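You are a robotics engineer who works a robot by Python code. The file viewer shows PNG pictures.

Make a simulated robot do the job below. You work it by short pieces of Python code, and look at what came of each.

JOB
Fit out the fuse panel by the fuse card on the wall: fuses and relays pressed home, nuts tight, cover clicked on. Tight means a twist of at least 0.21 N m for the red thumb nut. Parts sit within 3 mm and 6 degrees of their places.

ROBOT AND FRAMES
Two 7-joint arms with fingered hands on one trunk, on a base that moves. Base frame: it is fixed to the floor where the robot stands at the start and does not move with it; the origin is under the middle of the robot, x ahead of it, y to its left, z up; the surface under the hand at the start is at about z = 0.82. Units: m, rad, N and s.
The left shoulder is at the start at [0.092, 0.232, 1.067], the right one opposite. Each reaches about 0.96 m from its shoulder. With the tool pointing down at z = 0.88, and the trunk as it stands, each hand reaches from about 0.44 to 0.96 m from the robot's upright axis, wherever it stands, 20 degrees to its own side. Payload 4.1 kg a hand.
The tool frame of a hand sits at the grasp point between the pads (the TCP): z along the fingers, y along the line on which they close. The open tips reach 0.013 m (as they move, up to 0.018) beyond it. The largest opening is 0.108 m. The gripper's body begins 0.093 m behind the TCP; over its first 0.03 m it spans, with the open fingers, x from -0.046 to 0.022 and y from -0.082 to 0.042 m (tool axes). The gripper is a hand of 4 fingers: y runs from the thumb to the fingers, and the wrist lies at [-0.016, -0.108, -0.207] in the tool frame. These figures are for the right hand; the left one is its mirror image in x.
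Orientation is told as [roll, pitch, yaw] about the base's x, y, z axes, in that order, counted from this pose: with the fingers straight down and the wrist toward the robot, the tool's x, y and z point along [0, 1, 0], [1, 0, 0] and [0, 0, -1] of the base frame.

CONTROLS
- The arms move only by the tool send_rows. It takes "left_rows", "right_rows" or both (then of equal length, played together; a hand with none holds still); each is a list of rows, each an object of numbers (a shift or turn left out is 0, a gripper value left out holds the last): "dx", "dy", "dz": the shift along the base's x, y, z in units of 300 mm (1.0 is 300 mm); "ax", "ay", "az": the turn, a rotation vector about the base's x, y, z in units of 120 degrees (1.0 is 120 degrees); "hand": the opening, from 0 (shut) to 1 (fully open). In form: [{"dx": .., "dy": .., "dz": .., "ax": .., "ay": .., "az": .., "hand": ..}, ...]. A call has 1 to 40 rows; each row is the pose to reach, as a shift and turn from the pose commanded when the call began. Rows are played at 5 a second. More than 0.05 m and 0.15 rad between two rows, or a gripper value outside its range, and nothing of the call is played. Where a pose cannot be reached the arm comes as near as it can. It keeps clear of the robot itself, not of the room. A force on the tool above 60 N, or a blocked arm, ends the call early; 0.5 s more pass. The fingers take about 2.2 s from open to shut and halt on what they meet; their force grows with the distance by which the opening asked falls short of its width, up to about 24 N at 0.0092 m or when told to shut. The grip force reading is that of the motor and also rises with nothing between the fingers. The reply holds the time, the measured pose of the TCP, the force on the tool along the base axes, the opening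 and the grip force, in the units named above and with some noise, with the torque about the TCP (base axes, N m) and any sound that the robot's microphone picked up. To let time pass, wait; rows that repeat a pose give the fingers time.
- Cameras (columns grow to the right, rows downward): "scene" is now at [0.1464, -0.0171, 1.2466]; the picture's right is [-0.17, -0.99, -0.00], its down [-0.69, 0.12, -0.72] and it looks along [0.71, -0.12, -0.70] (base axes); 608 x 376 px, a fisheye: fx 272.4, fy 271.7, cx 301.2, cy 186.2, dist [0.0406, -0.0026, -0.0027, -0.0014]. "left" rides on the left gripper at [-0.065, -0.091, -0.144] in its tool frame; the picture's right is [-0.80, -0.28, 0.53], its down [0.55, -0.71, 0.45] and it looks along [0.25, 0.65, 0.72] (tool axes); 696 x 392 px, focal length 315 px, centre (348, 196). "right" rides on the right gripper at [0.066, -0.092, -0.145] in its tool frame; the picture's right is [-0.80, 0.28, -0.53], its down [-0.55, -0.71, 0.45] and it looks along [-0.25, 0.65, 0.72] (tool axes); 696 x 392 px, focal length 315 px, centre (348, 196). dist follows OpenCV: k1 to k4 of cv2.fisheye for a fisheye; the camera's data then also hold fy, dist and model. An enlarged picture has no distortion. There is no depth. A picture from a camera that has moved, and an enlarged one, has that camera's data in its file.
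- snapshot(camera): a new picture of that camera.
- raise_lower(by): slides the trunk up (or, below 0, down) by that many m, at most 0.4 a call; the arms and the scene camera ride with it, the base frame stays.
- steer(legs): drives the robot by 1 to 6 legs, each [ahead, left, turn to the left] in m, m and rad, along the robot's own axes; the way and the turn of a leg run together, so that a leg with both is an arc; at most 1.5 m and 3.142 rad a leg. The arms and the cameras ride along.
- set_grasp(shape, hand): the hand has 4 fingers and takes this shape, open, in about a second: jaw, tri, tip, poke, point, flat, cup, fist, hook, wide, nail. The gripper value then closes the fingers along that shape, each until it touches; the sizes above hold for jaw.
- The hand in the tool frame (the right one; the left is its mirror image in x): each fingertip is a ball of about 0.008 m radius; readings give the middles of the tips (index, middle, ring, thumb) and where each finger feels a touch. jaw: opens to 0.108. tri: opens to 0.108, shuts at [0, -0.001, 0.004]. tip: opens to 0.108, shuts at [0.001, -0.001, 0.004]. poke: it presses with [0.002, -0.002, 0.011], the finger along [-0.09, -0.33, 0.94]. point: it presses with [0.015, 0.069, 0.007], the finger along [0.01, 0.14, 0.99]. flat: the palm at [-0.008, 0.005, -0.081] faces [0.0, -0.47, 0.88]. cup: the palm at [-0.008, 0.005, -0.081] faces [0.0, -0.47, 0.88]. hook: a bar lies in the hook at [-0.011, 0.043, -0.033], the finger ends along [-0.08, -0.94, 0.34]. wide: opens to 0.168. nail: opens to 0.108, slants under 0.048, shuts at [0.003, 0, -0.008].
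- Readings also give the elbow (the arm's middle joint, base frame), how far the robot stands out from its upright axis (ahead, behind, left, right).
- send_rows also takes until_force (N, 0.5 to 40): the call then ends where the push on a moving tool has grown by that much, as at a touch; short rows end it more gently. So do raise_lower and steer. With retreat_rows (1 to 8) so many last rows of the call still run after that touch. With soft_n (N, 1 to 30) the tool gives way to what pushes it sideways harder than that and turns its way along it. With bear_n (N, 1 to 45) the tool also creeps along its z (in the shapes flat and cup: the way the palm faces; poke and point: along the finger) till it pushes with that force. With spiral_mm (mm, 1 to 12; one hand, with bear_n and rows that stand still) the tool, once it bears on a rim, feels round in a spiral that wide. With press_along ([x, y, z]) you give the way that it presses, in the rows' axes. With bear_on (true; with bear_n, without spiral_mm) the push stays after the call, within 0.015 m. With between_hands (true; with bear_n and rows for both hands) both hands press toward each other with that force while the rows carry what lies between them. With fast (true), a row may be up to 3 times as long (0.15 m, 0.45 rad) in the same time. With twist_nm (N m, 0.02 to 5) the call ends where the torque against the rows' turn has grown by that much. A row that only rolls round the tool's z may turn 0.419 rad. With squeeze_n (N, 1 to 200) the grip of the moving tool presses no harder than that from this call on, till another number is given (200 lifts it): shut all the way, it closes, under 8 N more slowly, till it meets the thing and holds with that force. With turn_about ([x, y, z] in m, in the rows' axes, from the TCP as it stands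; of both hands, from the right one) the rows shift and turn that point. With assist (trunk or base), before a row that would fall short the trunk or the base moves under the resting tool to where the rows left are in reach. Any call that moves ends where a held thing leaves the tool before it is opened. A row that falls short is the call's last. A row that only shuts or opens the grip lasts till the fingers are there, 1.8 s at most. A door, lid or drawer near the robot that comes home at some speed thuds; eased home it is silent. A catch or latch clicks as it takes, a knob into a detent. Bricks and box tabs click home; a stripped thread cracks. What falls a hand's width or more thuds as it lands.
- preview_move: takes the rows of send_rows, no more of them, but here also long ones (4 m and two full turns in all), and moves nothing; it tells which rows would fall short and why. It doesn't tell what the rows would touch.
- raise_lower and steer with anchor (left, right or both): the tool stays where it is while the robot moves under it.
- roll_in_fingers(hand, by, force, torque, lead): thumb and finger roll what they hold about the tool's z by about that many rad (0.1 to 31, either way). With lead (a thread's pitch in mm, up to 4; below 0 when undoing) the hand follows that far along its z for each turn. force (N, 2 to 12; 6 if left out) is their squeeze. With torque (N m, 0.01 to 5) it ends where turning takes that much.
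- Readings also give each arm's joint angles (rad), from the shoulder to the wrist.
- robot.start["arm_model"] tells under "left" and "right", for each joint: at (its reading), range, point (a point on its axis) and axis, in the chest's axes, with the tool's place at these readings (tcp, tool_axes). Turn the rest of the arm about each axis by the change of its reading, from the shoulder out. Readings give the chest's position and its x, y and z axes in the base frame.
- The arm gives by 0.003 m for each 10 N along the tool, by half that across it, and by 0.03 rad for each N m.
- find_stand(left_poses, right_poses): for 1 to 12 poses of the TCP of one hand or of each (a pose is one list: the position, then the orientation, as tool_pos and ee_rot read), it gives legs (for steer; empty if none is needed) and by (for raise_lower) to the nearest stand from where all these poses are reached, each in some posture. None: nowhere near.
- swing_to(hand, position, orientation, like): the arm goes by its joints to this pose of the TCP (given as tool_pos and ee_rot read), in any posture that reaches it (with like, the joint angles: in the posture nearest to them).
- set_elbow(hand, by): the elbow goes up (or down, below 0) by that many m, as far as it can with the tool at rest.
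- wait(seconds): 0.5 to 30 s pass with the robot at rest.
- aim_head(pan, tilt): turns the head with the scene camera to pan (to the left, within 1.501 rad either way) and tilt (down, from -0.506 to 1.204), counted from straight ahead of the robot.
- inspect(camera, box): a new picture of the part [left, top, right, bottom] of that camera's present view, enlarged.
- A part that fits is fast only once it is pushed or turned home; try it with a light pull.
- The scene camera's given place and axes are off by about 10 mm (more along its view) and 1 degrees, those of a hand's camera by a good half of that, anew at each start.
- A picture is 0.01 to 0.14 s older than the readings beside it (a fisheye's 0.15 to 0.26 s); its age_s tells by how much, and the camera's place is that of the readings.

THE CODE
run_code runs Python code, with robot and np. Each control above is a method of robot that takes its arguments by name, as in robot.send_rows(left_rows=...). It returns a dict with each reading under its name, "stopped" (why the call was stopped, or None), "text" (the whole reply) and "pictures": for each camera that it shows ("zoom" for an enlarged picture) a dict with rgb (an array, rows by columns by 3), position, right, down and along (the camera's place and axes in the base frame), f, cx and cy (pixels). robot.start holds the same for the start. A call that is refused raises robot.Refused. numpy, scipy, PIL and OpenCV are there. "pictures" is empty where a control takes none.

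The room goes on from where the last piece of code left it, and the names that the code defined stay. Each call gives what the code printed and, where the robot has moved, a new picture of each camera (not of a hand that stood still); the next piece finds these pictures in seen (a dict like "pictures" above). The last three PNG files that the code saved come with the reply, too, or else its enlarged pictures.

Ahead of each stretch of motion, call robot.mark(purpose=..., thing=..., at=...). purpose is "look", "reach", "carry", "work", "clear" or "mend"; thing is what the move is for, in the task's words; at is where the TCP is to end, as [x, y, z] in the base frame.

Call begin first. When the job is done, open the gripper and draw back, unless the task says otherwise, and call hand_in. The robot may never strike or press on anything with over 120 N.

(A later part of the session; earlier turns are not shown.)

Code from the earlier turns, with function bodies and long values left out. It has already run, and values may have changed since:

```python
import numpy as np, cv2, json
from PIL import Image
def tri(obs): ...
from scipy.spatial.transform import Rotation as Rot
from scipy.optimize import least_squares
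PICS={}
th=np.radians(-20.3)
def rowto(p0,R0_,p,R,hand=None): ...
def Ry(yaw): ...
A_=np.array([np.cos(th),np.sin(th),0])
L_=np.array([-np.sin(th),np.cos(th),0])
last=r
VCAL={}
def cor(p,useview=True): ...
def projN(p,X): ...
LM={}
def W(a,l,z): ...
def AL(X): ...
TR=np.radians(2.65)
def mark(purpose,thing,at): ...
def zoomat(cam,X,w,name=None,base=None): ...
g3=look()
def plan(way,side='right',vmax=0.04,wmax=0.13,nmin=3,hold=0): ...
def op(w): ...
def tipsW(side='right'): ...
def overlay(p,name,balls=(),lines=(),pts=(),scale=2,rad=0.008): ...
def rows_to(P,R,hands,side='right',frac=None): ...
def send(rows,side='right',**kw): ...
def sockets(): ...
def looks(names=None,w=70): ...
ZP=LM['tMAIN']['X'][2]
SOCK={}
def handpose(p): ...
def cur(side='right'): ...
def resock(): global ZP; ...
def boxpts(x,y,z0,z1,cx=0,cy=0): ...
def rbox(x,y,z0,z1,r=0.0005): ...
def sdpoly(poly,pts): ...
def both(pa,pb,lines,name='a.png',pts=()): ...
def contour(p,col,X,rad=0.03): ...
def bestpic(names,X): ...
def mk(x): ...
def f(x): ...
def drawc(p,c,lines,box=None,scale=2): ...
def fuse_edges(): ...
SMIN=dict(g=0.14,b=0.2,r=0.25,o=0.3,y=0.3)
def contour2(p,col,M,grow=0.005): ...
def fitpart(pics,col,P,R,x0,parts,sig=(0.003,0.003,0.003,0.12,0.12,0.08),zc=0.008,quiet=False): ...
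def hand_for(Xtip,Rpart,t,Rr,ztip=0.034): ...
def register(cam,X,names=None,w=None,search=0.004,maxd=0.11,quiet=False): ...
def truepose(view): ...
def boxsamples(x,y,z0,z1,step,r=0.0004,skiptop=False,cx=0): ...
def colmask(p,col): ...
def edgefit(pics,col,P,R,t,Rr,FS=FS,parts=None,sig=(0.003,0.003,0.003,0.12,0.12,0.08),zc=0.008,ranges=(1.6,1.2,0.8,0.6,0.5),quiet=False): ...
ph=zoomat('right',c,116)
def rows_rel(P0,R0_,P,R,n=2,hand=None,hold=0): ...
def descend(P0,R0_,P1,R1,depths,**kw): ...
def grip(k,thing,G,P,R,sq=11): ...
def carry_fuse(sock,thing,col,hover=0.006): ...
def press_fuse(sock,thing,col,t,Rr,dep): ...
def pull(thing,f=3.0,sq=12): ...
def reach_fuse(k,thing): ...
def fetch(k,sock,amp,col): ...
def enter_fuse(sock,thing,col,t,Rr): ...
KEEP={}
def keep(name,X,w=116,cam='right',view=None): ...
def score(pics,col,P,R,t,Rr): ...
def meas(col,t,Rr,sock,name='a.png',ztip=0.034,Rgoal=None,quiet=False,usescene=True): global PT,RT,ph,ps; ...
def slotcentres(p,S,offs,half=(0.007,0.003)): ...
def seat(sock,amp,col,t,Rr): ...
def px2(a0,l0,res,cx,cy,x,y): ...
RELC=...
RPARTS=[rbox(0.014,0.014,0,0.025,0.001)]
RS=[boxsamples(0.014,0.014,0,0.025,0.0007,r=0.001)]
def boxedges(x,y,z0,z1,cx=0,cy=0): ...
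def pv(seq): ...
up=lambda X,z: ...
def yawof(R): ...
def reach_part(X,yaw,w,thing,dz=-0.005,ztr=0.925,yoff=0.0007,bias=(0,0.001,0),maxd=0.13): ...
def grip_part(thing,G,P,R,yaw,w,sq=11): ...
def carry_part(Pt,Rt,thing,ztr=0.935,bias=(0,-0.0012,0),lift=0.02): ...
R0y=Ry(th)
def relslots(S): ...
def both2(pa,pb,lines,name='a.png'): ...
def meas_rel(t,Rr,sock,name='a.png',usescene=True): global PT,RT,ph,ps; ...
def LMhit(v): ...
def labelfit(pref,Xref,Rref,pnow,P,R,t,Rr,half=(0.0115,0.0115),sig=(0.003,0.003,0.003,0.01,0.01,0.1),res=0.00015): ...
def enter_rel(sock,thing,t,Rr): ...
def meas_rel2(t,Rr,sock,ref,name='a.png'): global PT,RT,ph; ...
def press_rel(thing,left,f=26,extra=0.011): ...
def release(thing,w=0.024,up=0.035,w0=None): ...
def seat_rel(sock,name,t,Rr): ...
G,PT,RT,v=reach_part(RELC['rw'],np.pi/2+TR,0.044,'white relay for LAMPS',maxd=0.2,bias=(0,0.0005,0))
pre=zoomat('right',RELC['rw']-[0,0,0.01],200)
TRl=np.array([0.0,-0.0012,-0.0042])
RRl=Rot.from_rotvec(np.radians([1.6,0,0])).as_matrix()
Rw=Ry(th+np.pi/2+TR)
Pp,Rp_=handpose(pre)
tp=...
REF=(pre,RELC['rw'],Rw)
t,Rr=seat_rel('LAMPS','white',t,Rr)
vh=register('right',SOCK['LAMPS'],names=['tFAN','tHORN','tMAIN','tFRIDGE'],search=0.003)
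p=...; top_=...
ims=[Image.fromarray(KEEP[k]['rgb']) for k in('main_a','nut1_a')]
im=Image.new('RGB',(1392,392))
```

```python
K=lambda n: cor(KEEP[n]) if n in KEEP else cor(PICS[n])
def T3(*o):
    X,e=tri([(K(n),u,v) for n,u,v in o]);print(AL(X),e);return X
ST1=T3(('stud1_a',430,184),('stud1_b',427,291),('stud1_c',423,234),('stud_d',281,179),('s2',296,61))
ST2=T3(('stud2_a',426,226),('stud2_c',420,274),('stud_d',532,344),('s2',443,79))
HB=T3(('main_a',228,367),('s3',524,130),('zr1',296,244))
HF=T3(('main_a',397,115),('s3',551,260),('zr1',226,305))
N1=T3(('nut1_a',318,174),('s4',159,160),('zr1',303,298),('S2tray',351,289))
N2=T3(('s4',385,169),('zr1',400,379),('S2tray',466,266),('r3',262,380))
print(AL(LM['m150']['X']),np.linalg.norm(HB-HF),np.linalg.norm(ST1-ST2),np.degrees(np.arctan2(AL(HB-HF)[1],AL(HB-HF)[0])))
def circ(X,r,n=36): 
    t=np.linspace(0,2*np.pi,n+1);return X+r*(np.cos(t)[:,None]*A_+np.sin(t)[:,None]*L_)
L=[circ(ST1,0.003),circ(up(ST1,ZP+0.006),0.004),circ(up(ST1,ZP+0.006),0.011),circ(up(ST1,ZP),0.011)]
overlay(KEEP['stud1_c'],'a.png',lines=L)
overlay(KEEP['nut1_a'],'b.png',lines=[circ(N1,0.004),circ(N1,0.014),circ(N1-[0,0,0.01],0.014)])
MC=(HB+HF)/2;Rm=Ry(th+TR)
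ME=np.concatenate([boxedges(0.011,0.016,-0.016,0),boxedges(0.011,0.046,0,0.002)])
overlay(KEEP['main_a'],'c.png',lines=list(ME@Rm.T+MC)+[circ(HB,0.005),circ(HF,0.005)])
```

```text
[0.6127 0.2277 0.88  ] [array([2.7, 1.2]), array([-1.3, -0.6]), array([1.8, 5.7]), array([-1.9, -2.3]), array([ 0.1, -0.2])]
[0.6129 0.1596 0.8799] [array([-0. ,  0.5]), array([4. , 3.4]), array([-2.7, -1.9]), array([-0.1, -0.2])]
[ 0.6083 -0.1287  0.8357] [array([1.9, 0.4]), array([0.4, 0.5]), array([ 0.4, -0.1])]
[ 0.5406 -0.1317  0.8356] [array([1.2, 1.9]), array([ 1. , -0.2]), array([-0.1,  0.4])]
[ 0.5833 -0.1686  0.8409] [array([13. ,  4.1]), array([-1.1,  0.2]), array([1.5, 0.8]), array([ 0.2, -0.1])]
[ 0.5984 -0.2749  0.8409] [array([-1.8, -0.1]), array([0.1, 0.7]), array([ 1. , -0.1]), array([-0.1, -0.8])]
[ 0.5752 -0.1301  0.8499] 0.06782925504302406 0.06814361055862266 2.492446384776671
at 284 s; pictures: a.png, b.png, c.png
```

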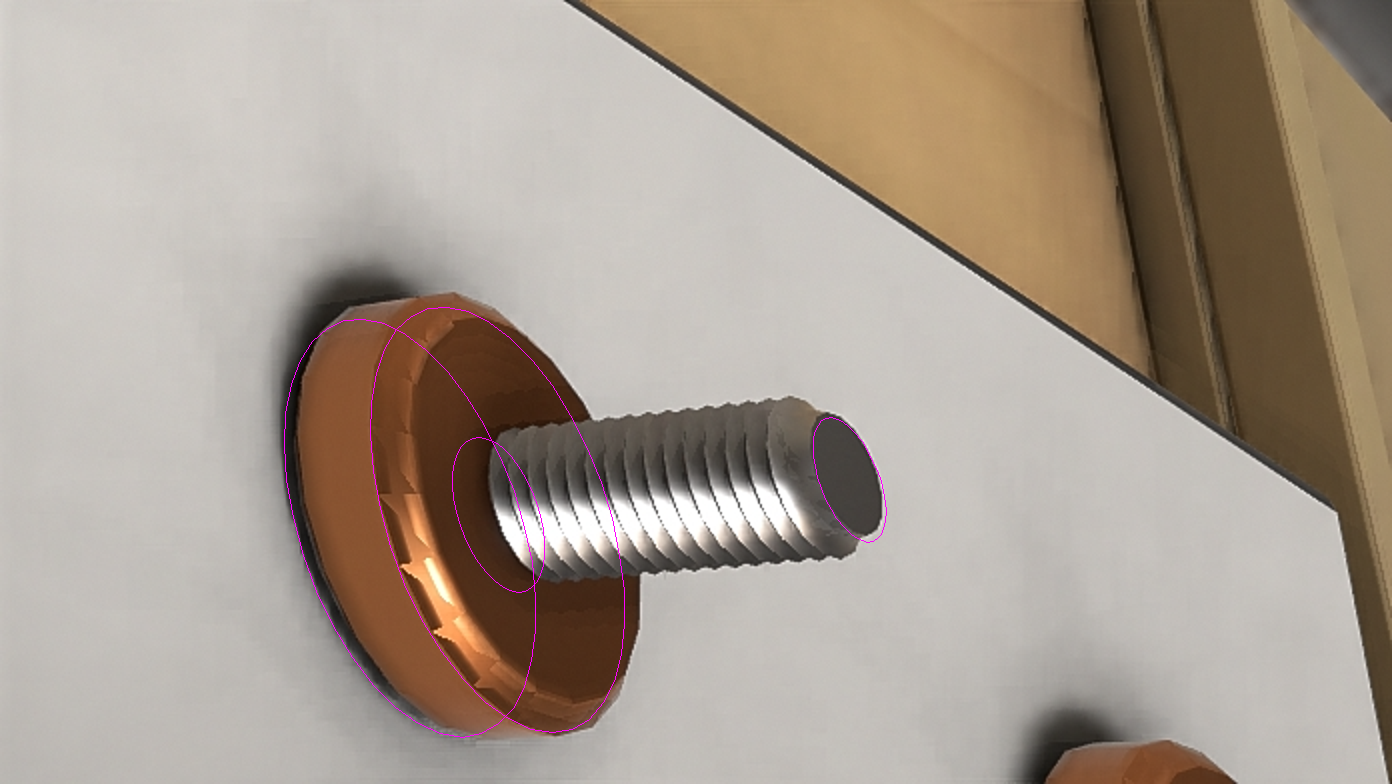

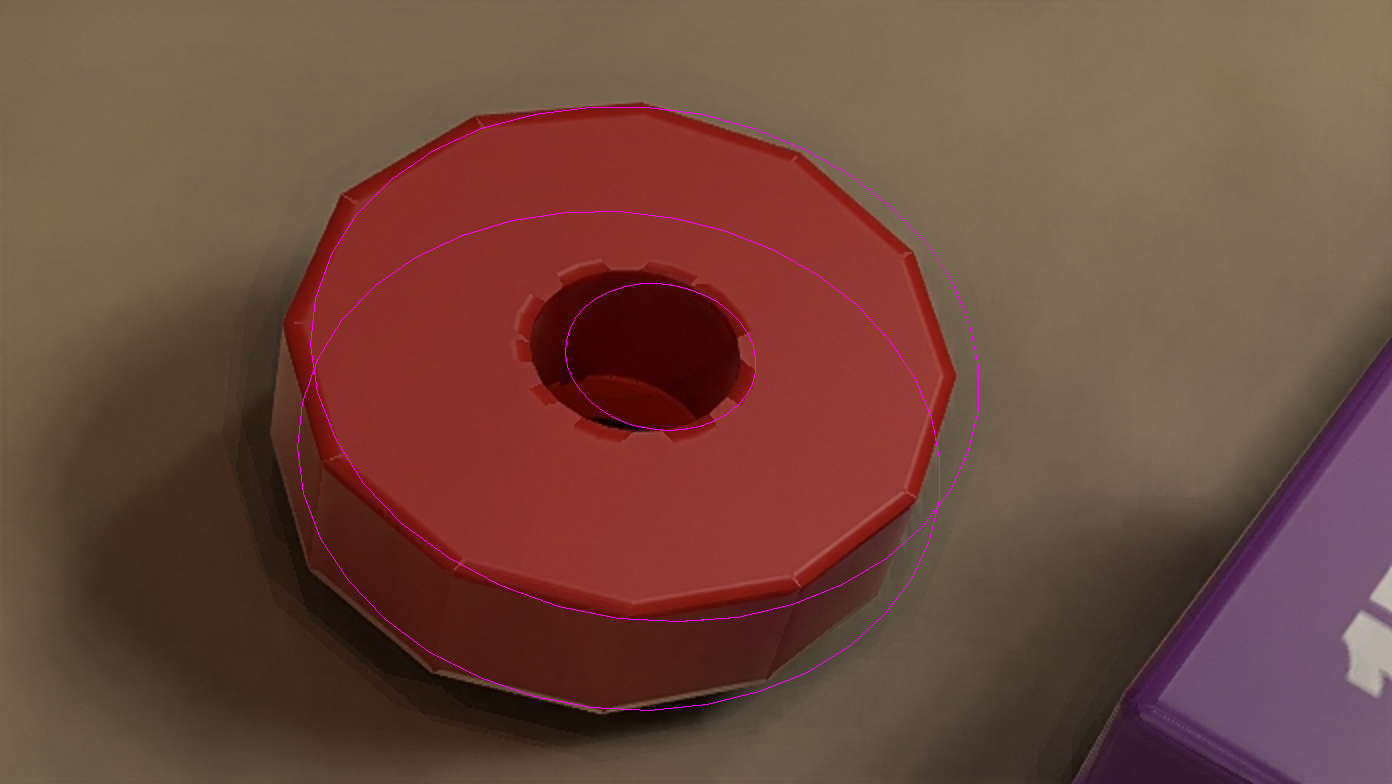

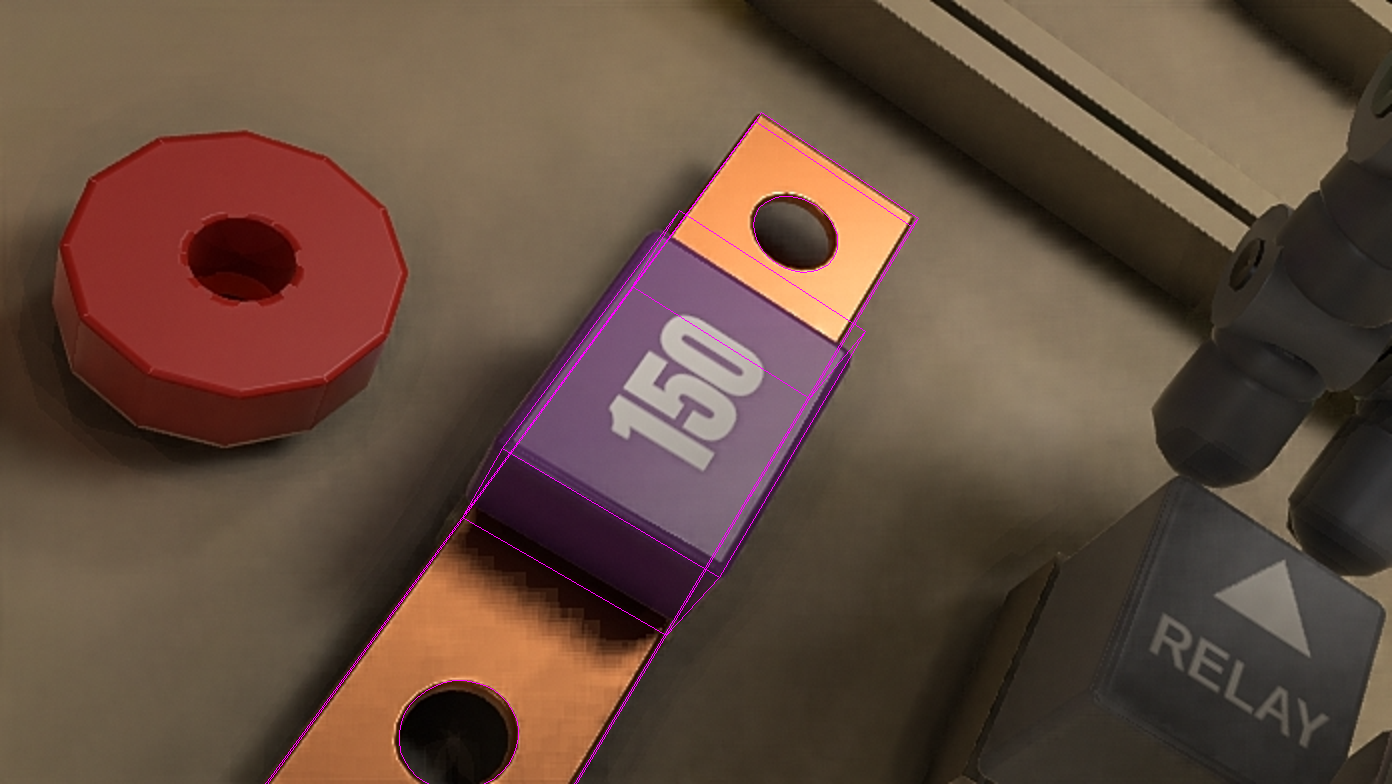

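```python
MT=up(MC,LM['m150']['X'][2]);MY=np.radians(2.55)
release('white relay in LAMPS',w=0.042)
G,PT,RT,v=reach_part(MT,np.pi/2+MY,0.034,'150 A main fuse',dz=0.007,maxd=0.2,yoff=0.001,bias=(0.001,0,0))
p=zoomat('right',MT-[0,0,0.005],330);p['view']=v
ME=np.concatenate([boxedges(0.015,0.012,0,0.0143),boxedges(0.046,0.011,0.0143,0.0163)])
RMn=Ry(th+np.pi/2+MY)
overlay(p,'a.png',lines=list(ME@RMn.T+MT)+[circ(HB,0.005),circ(HF,0.005),circ(N1,0.014)],balls=[PT+RT@np.array(x) for x in last['right_fingertips']])
print(last['right_fingertips'])
ps=zoomat('scene',MT,45,'b.png')
```

```text
t 285.8 AL [0.6186 0.3109 0.908 ] rot [-1.03 -0.86  1.16] F [0.6, 0.8, 0.3] M [0.0, 0.02, 0.04] w 0.0412 gf 0.1 q [1.515, 0.337, -2.028, 1.44, 0.782, -0.956, 2.026] stop None
   > right joints allow a turn about the tool's z of: [1.222, -1.92]
t 290.3 AL [ 0.5757 -0.1297  0.8568] rot [ 0.17 -0.17 92.66] F [0.1, 0.2, 0.1] M [0.0, 0.0, -0.01] w 0.0346 gf 0.1 q [1.176, 1.012, -2.166, 0.956, 0.009, 0.953, 0.897] stop None
   > right joints allow a turn about the tool's z of: [4.014, -0.873]
right114 1 marks [-0.1 -0.3 -0.2  0.1 -0.1  0. ] rms mm 0.01
grasp error tool mm [1.32 0.68 0.89]
[[0.0097, 0.024, 0.0041], [-0.0095, 0.0253, 0.0036], [-0.0268, -0.0078, -0.06], [-0.0019, -0.0245, 0.0023]]
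at 290 s; pictures: scene, right, a.png, b.png
```

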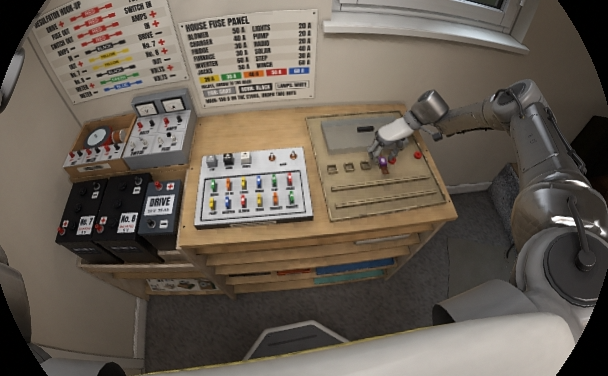

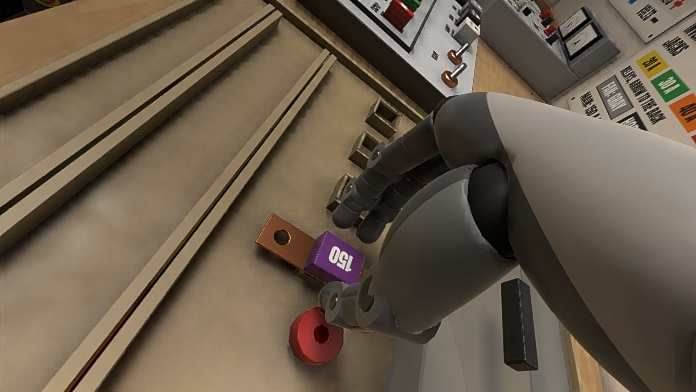

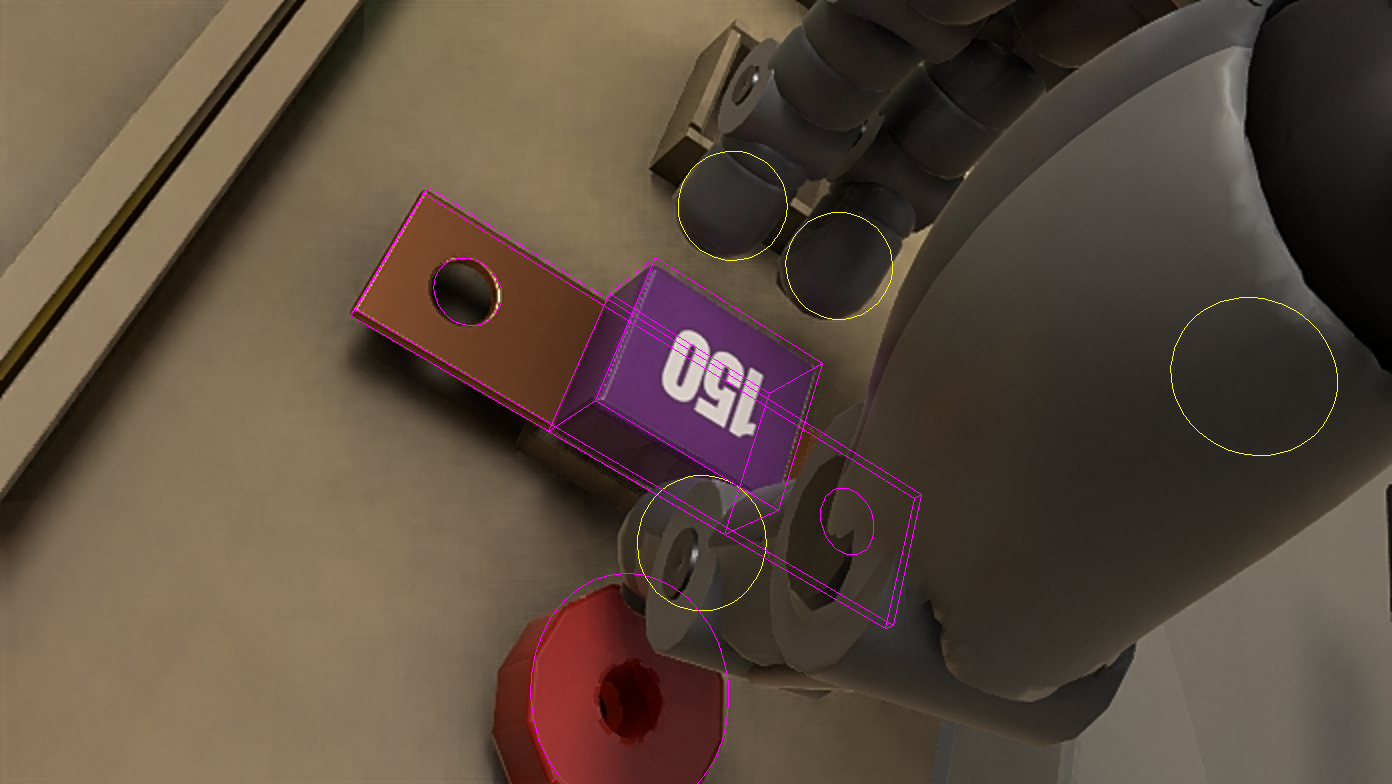

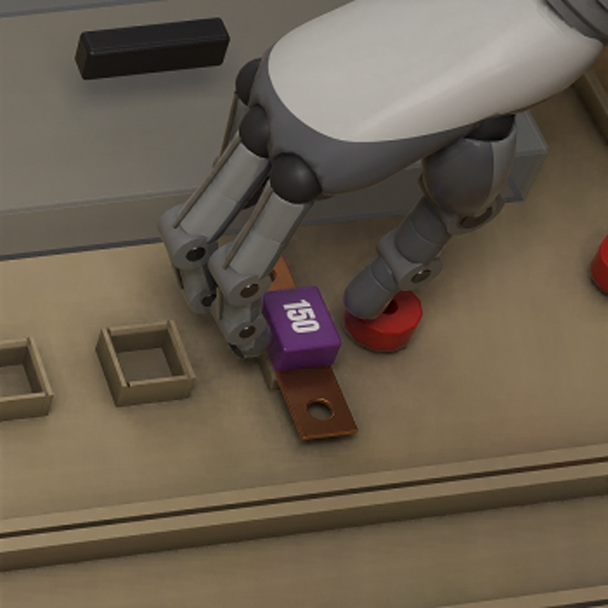

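```python
PRE_M=zoomat('right',MT-[0,0,0.003],170);PRE_M['view']=v
keep('handle_a',W(0.69,-0.115,0.865),w=300,view=v);keep('nut1_b',N1,w=130,view=v)
Gm=MT+RMn@[0.001,0.001,0]+[0,0,-0.0008]
mark('reach','150 A main fuse',Gm)
r=rowto(PT,RT,Gm,RMn)
rows=[dict({k:x*0.5 for k,x in r.items()},hand=op(0.029)),dict({k:x*0.85 for k,x in r.items()},hand=op(0.027)),dict(r,hand=op(0.027)),dict(r,hand=0.0)]
send(rows,squeeze_n=11);print(last['right_fingertips'])
P,R=cur();print(R.T@(MT-P)*1000)
ps=zoomat('scene',MT,35,'b.png');p=zoomat('right',MT-[0,0,0.005],300,'a.png')
```

```text
t 292.0 AL [ 0.5736 -0.1296  0.8486] rot [-0.23  0.29 92.72] F [0.3, -0.1, -0.5] M [0.0, -0.04, -0.01] w 0.0231 gf 11.0 q [1.162, 1.007, -2.161, 0.963, 0.005, 0.927, 0.888] stop None
   > right_touch: [[0.0092, 0.014, 0.0044], [-0.0099, 0.0129, 0.0033], -, [-0.0005, -0.0101, 0.0025]]
   > right joints allow a turn about the tool's z of: [4.014, -0.698]
[[0.0089, 0.0189, 0.0041], [-0.0094, 0.0188, 0.0034], [-0.027, -0.0075, -0.0661], [-0.0002, -0.0162, 0.0025]]
[ 0.0753 -1.7849 -2.101 ]
at 292 s; pictures: scene, right, b.png, a.png
```

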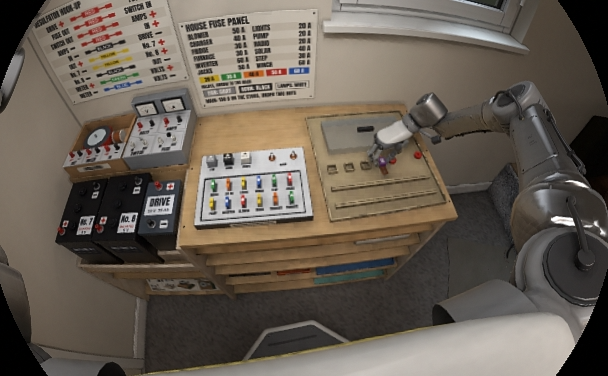

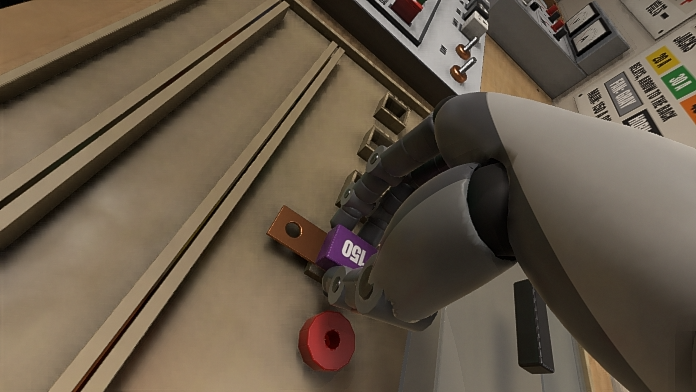

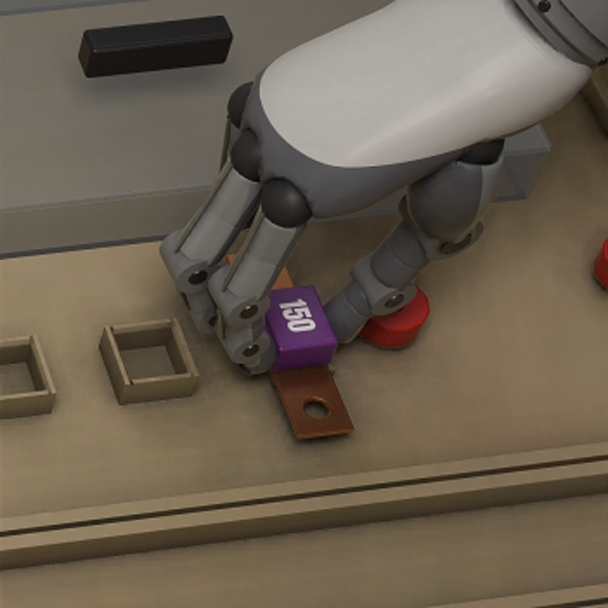

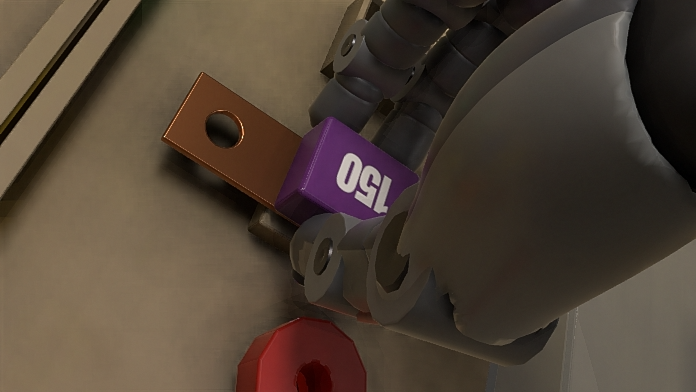

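```python
LM['m150']['gone']=True
SC=(ST1+ST2)/2;SC=SC+(0.6128-SC@A_)*A_
TM=np.array([0.0,0.0016,-0.002]);RMr=np.eye(3)
Pt,Rt=hand_for(SC+[0,0,0.006],R0y,TM,RMr,0.0163)
carry_part(Pt,Rt,'150 A main fuse to the studs',ztr=0.93,bias=(0,-0.001,0),lift=0.022)
MS=[boxsamples(0.015,0.012,0,0.0143,0.0007,r=0.001),boxsamples(0.046,0.011,0.0143,0.0163,0.0007,r=0.0002)]
MS[1]=MS[1][np.abs(MS[1][:,0])>0.017]
MP=[rbox(0.015,0.012,0,0.0143,0.001),rbox(0.046,0.011,0.0143,0.0163,0.0002)]
def meas_main(t,Rr,name='a.png'):
    global ph,PT,RT
    vh=register('right',SC,quiet=False,maxd=0.22)
    P,R=truepose(vh);PT,RT=P,R
    ph=zoomat('right',P+R@(t+[0.018,0,0.014]),220);ph['view']=vh
    tl,Rl=labelfit(PRE_M,MT,RMn,ph,P,R,t,Rr,half=(0.012,0.009),sig=(0.003,0.003,0.002,0.06,0.06,0.1))
    te,Re=edgefit([ph],None,P,R,tl,Rl,FS=MS,parts=MP,sig=(0.002,0.002,0.001,0.06,0.06,0.08),ranges=(1.6,1.0,0.7,0.5))
    for a,b in((tl,Rl),(te,Re)): print('holes - studs',[np.round(AL(P+R@(a+b@[x,0,0.0163])-S_)*1000,2) for x,S_ in((0.034,ST1),(-0.034,ST2))],'tilt',np.round(np.degrees(Rot.from_matrix(R0y.T@R@b).as_rotvec()),1))
    tt=np.linspace(0,2*np.pi,37);hole=np.c_[0.034+0.005*np.cos(tt),0.005*np.sin(tt),np.full(37,0.0143)]
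    p2=dict(ph);p2['rgb']=np.clip((ph['rgb']/255.)**0.7*255*1.1,0,255).astype(np.uint8)
    overlay(p2,name,lines=list((ME@Re.T+te)@R.T+P)+[(hole@Re.T+te)@R.T+P,circ(ST1,0.003),circ(ST2,0.003)])
    return te,Re
t,Rr=meas_main(TM,RMr);print(last['right_fingertips'])
ps=zoomat('scene',SC,45,'b.png')
```

```text
t 297.5 AL [0.6096 0.1908 0.8997] rot [0.29 0.   0.3 ] F [-0.3, -0.2, -0.3] M [-0.01, -0.02, -0.01] w 0.0232 gf 10.7 q [1.501, 0.6, -2.126, 1.665, 0.597, -0.88, 2.143] stop None
   > right_touch: [[0.0095, 0.0124, 0.0039], [-0.0089, 0.013, 0.0036], -, [0.0002, -0.0105, 0.0028]]
   > right joints allow a turn about the tool's z of: [1.92, -2.269]
right115 2 marks [ 0.8 -0.6  0.5  0.1  0.3  0.4] rms mm 0.03
label fit [-1.43  1.62 -0.9 ] [0.8 0.5 0.6] rms 0.36
edge fit mm [-0.69  1.36 -1.05] deg [ 2.7 -0.2  2.1] in [(229, 313)]
holes - studs [array([-0.72, -4.47,  4.61]), array([-1.38, -4.32,  3.71])] tilt [0.7 0.8 0.4]
holes - studs [array([-0.59, -3.95,  4.3 ]), array([-3.09, -3.77,  4.36])] tilt [2.6 0.1 2. ]
[[0.0092, 0.0175, 0.0036], [-0.0102, 0.0181, 0.0026], [-0.0272, -0.0054, -0.0712], [0.0008, -0.0171, 0.0024]]
at 297 s; pictures: scene, right, a.png, b.png
```

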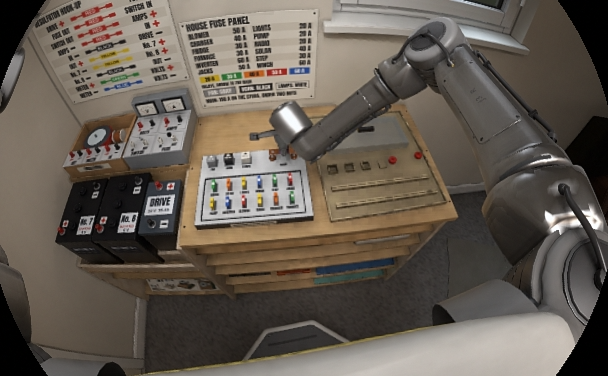

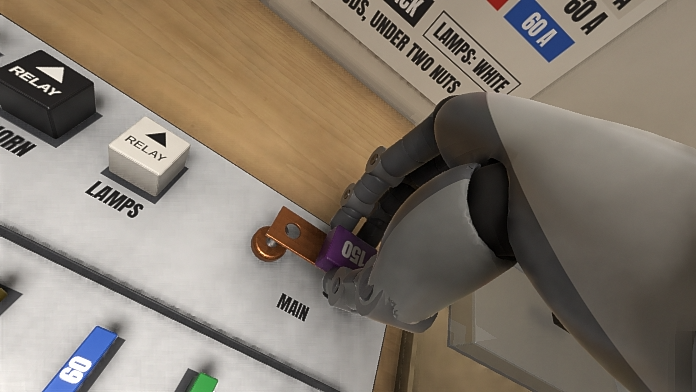

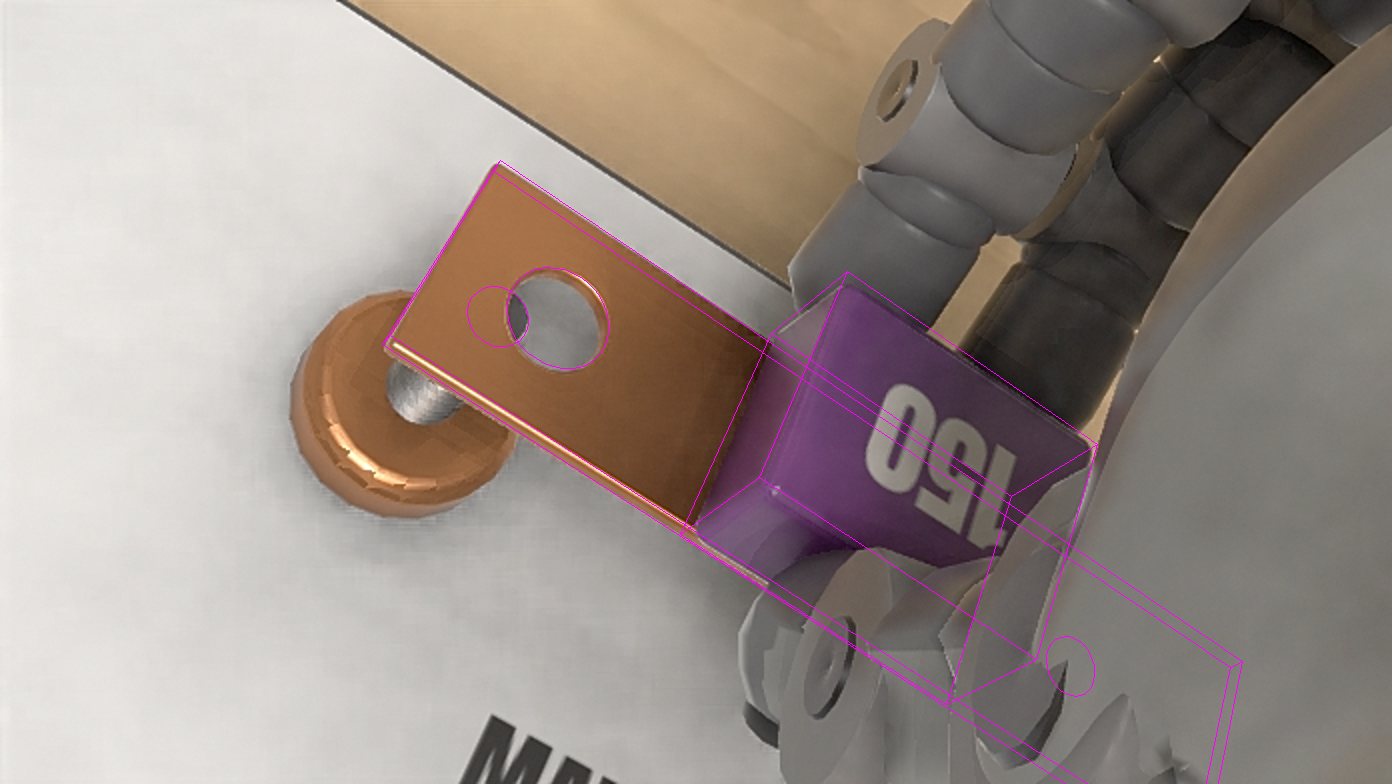

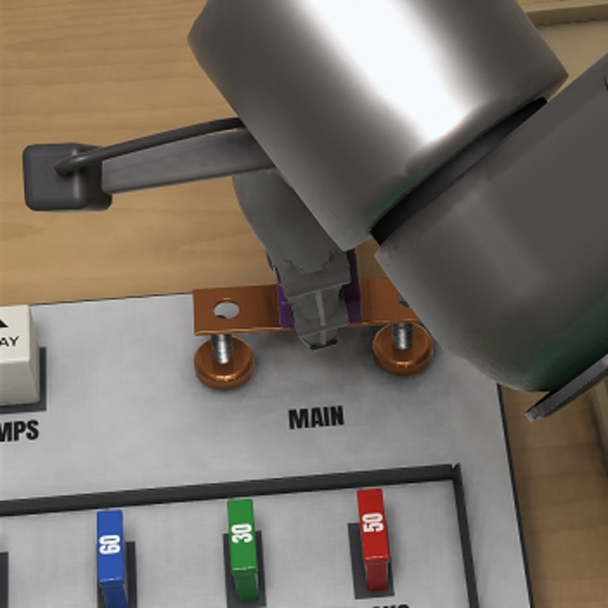

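```python
vs=register('scene',SC,maxd=0.2);ps=zoomat('scene',SC,30);ps['view']=vs
te,Re=edgefit([ph,ps],None,PT,RT,t,Rr,FS=MS,parts=MP,sig=(0.002,0.002,0.001,0.06,0.06,0.08),ranges=(1.4,1.0,0.7,0.5))
print([np.round(AL(PT+RT@(te+Re@[x,0,0.0163])-S_)*1000,2) for x,S_ in((0.034,ST1),(-0.034,ST2))],np.round(np.degrees(Rot.from_matrix(R0y.T@RT@Re).as_rotvec()),1))
overlay(ps,'a.png',lines=list((ME@Re.T+te)@RT.T+PT))
```

```text
scene116 10 marks [ 0.   0.3 -0.8 -0.  -0.   0.1] rms mm 0.02
edge fit mm [-0.73  1.34 -1.56] deg [4.1 0.5 2.3] in [(154, 306), (126, 254)]
[array([-0.92, -3.79,  5.25]), array([-3.61, -3.59,  4.48])] [4.  0.8 2.1]
at 297 s; pictures: a.png
```

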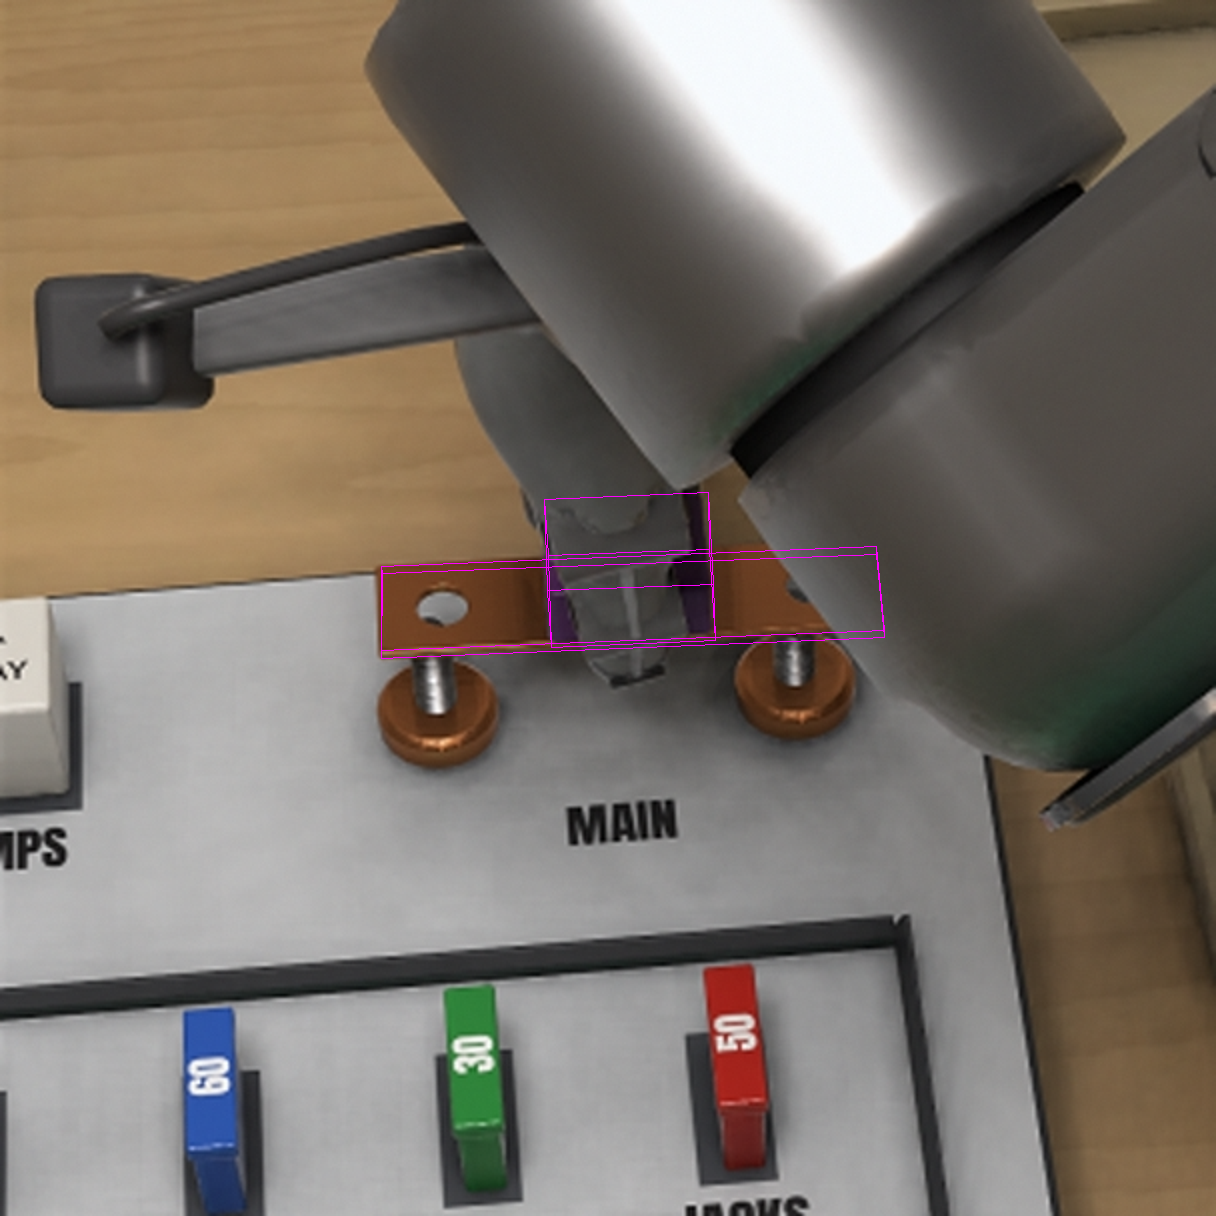

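```python
t=np.array([-0.0007,0.00135,-0.0012]);Rr=Rot.from_rotvec(np.radians([2.7,0.2,2.0])).as_matrix()
Pt,Rt=hand_for(SC+[0,0,0.003],R0y,t,Rr,0.0163);Pt[:2]=PT[:2]+(Pt-PT)[:2]*0.9
mark('carry','150 A main fuse onto the studs',Pt-[0,0,0.023])
rows=[rowto(PT,RT,Pt-[0,0,d],Rt) for d in [0,0.001,0.003,0.005,0.008,0.012,0.016,0.020,0.023,0.025,0.027]]
rows=[{k:x*0.6 for k,x in rows[0].items()}]+rows
send(rows,until_force=4)
t,Rr=meas_main(t,Rr);ps=zoomat('scene',SC,30,'b.png')
```

```text
t 300.4 AL [0.6103 0.1944 0.8734] rot [-0.23 -2.52  2.02] F [0.4, -0.1, 4.0] M [-0.02, 0.01, -0.05] w 0.023 gf 10.7 q [1.436, 0.564, -2.136, 1.602, 0.483, -0.88, 2.183] stop None
   > right_touch: [[0.0091, 0.0127, 0.0038], [-0.0087, 0.013, 0.0032], -, [-0.0002, -0.0118, 0.0033]]
   > right joints allow a turn about the tool's z of: [1.92, -2.094]
right117 1 marks [-0.   0.2  0.  -0.1 -0.  -0. ] rms mm 0.0
label fit [-1.45  1.95 -1.14] [ 2.1 -0.1  1.3] rms 0.33
edge fit mm [-0.81  2.07 -1.01] deg [ 4.7 -0.5  3.2] in [(165, 309)]
holes - studs [array([  1.11,  -1.31, -22.37]), array([  1.64,  -1.16, -22.  ])] tilt [-0.6 -0.2 -0.6]
holes - studs [array([  1.55,  -0.8 , -22.77]), array([ -0.12,  -0.64, -21.84])] tilt [ 2.1 -0.7  1.3]
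at 300 s; pictures: scene, right, a.png, b.png
```

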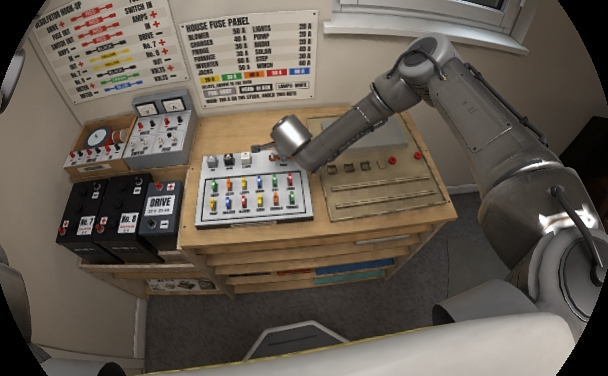

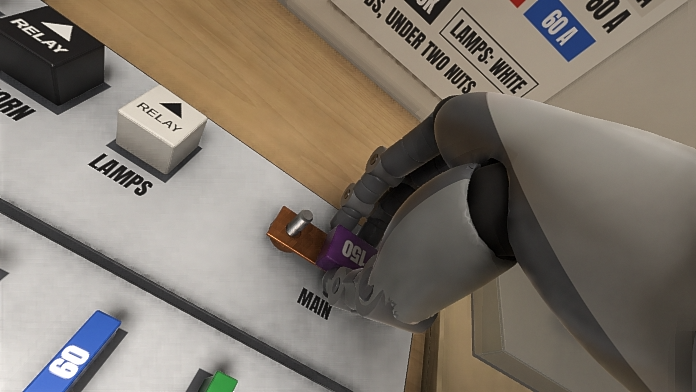

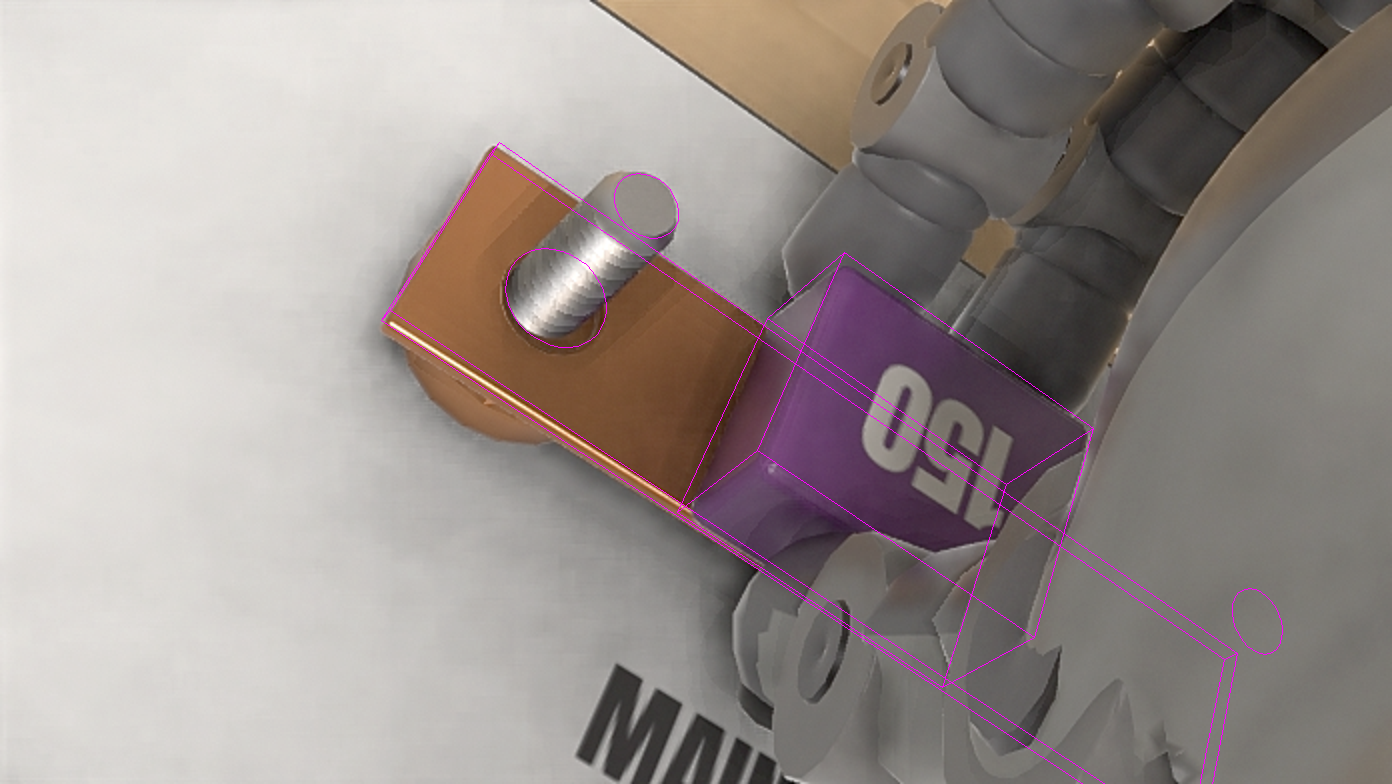

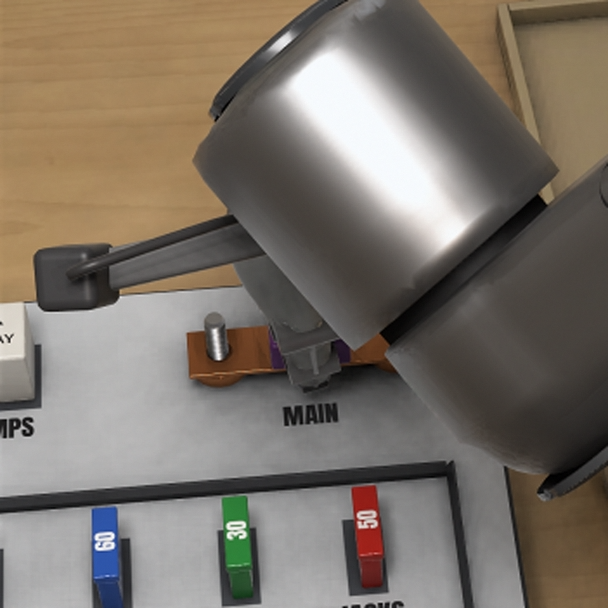

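```python
release('150 A main fuse on the studs',w=0.038,up=0.05)
vs=register('scene',SC,maxd=0.2)
for n,X in(('n1s',N1),('n2s',N2),('mains',SC)):
    keep(n,X,w=30,cam='scene',view=vs)
im=Image.new('RGB',(1824,608))
for i,k in enumerate(('n1s','n2s','mains')): im.paste(Image.fromarray(KEEP[k]['rgb']),(608*i,0))
im.save('a.png')
def nutpts(ang,Rr=0.014,H=0.0105): 
    a=ang+np.arange(12)*np.pi/6;c=np.c_[np.cos(a),np.sin(a)]
    return np.r_[np.c_[c*(Rr-0.0005),np.zeros(12)],np.c_[c*Rr,np.full(12,0.0005)],np.c_[c*Rr,np.full(12,H-0.0005)],np.c_[c*(Rr-0.0005),np.full(12,H)]]
def fitnut0(pics,X0,free=(1,1,1,1,1,1),x0=None):
    best=None
    cs=[(cor(p),contour2(p,'r',[nutpts(0)@R0y.T+X0],0.004)[::3]) for p in pics]
    for a0 in(0,0.13,0.26,0.39):
        xi=np.array([0,0,0,a0,0.014,0.0105]) if x0 is None else np.r_[0,0,0,a0,x0]
        def f(x):
            B=nutpts(x[3],x[4],x[5])@R0y.T+X0+W(*x[:3]);out=[]
            for pc,c in cs:
                r=(sdpoly(projN(pc,B),c)+(-0.4 if pc['cam']=='scene' else 0))*np.linalg.norm(X0-pc['position'])/pc['f']*1000
                out.append(r/np.sqrt(1+(r/0.4)**2)/np.sqrt(len(r))*(1 if pc['cam']!='scene' else 0.5))
            return np.r_[np.concatenate(out),(x-xi)*np.where(free,[5,5,5,0.001,5,5],1e4)]
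        s=least_squares(f,xi,x_scale=[.001,.001,.001,.1,.001,.001])
        if best is None or s.cost<best.cost: best=s
    x=best.x;print('nut',AL(X0+W(*x[:3])),'ang',round(np.degrees(x[3])%30,1),'R,H',x[4:]*1000,'cost',round(best.cost,4));return X0+W(*x[:3]),x[3],x[4],x[5]
SMIN['r']=0.45
a=fitnut0([KEEP['nut1_a'],PICS['s4'],PICS['r5'],PICS['S2tray']],N1)
b=fitnut0([KEEP['n1s']],a[0],free=(1,1,0,1,0,0),x0=a[2:])
c=fitnut0([KEEP['n2s'],PICS['s4'],PICS[bestpic([n for n in PICS if n.startswith('R2t')],N2)]],up(N2,a[0][2]),free=(1,1,0,1,0,0),x0=a[2:])
NUT1,NUT2,NR,NH=b,c,a[2],a[3]
```

```text
t 301.9 AL [0.6113 0.1928 0.9214] rot [-0.63 -2.64  1.97] F [-0.4, 0.6, -0.1] M [0.04, 0.02, 0.0] w 0.0373 gf 0.0 q [1.524, 0.613, -2.128, 1.705, 0.548, -0.913, 2.154] stop None
   > right joints allow a turn about the tool's z of: [2.094, -2.443]
scene118 10 marks [ 0.1  0.2 -0.8 -0.1 -0.   0.1] rms mm 0.02
nut [ 0.5837 -0.1697  0.8413] ang 23.6 R,H [14.0171 11.4762] cost 0.0382
nut [ 0.5834 -0.171   0.8413] ang 22.7 R,H [14.017  11.4761] cost 0.0037
nut [ 0.5983 -0.2759  0.8413] ang 0.4 R,H [14.0171 11.4762] cost 0.0339
at 302 s; pictures: scene, right, a.png
```

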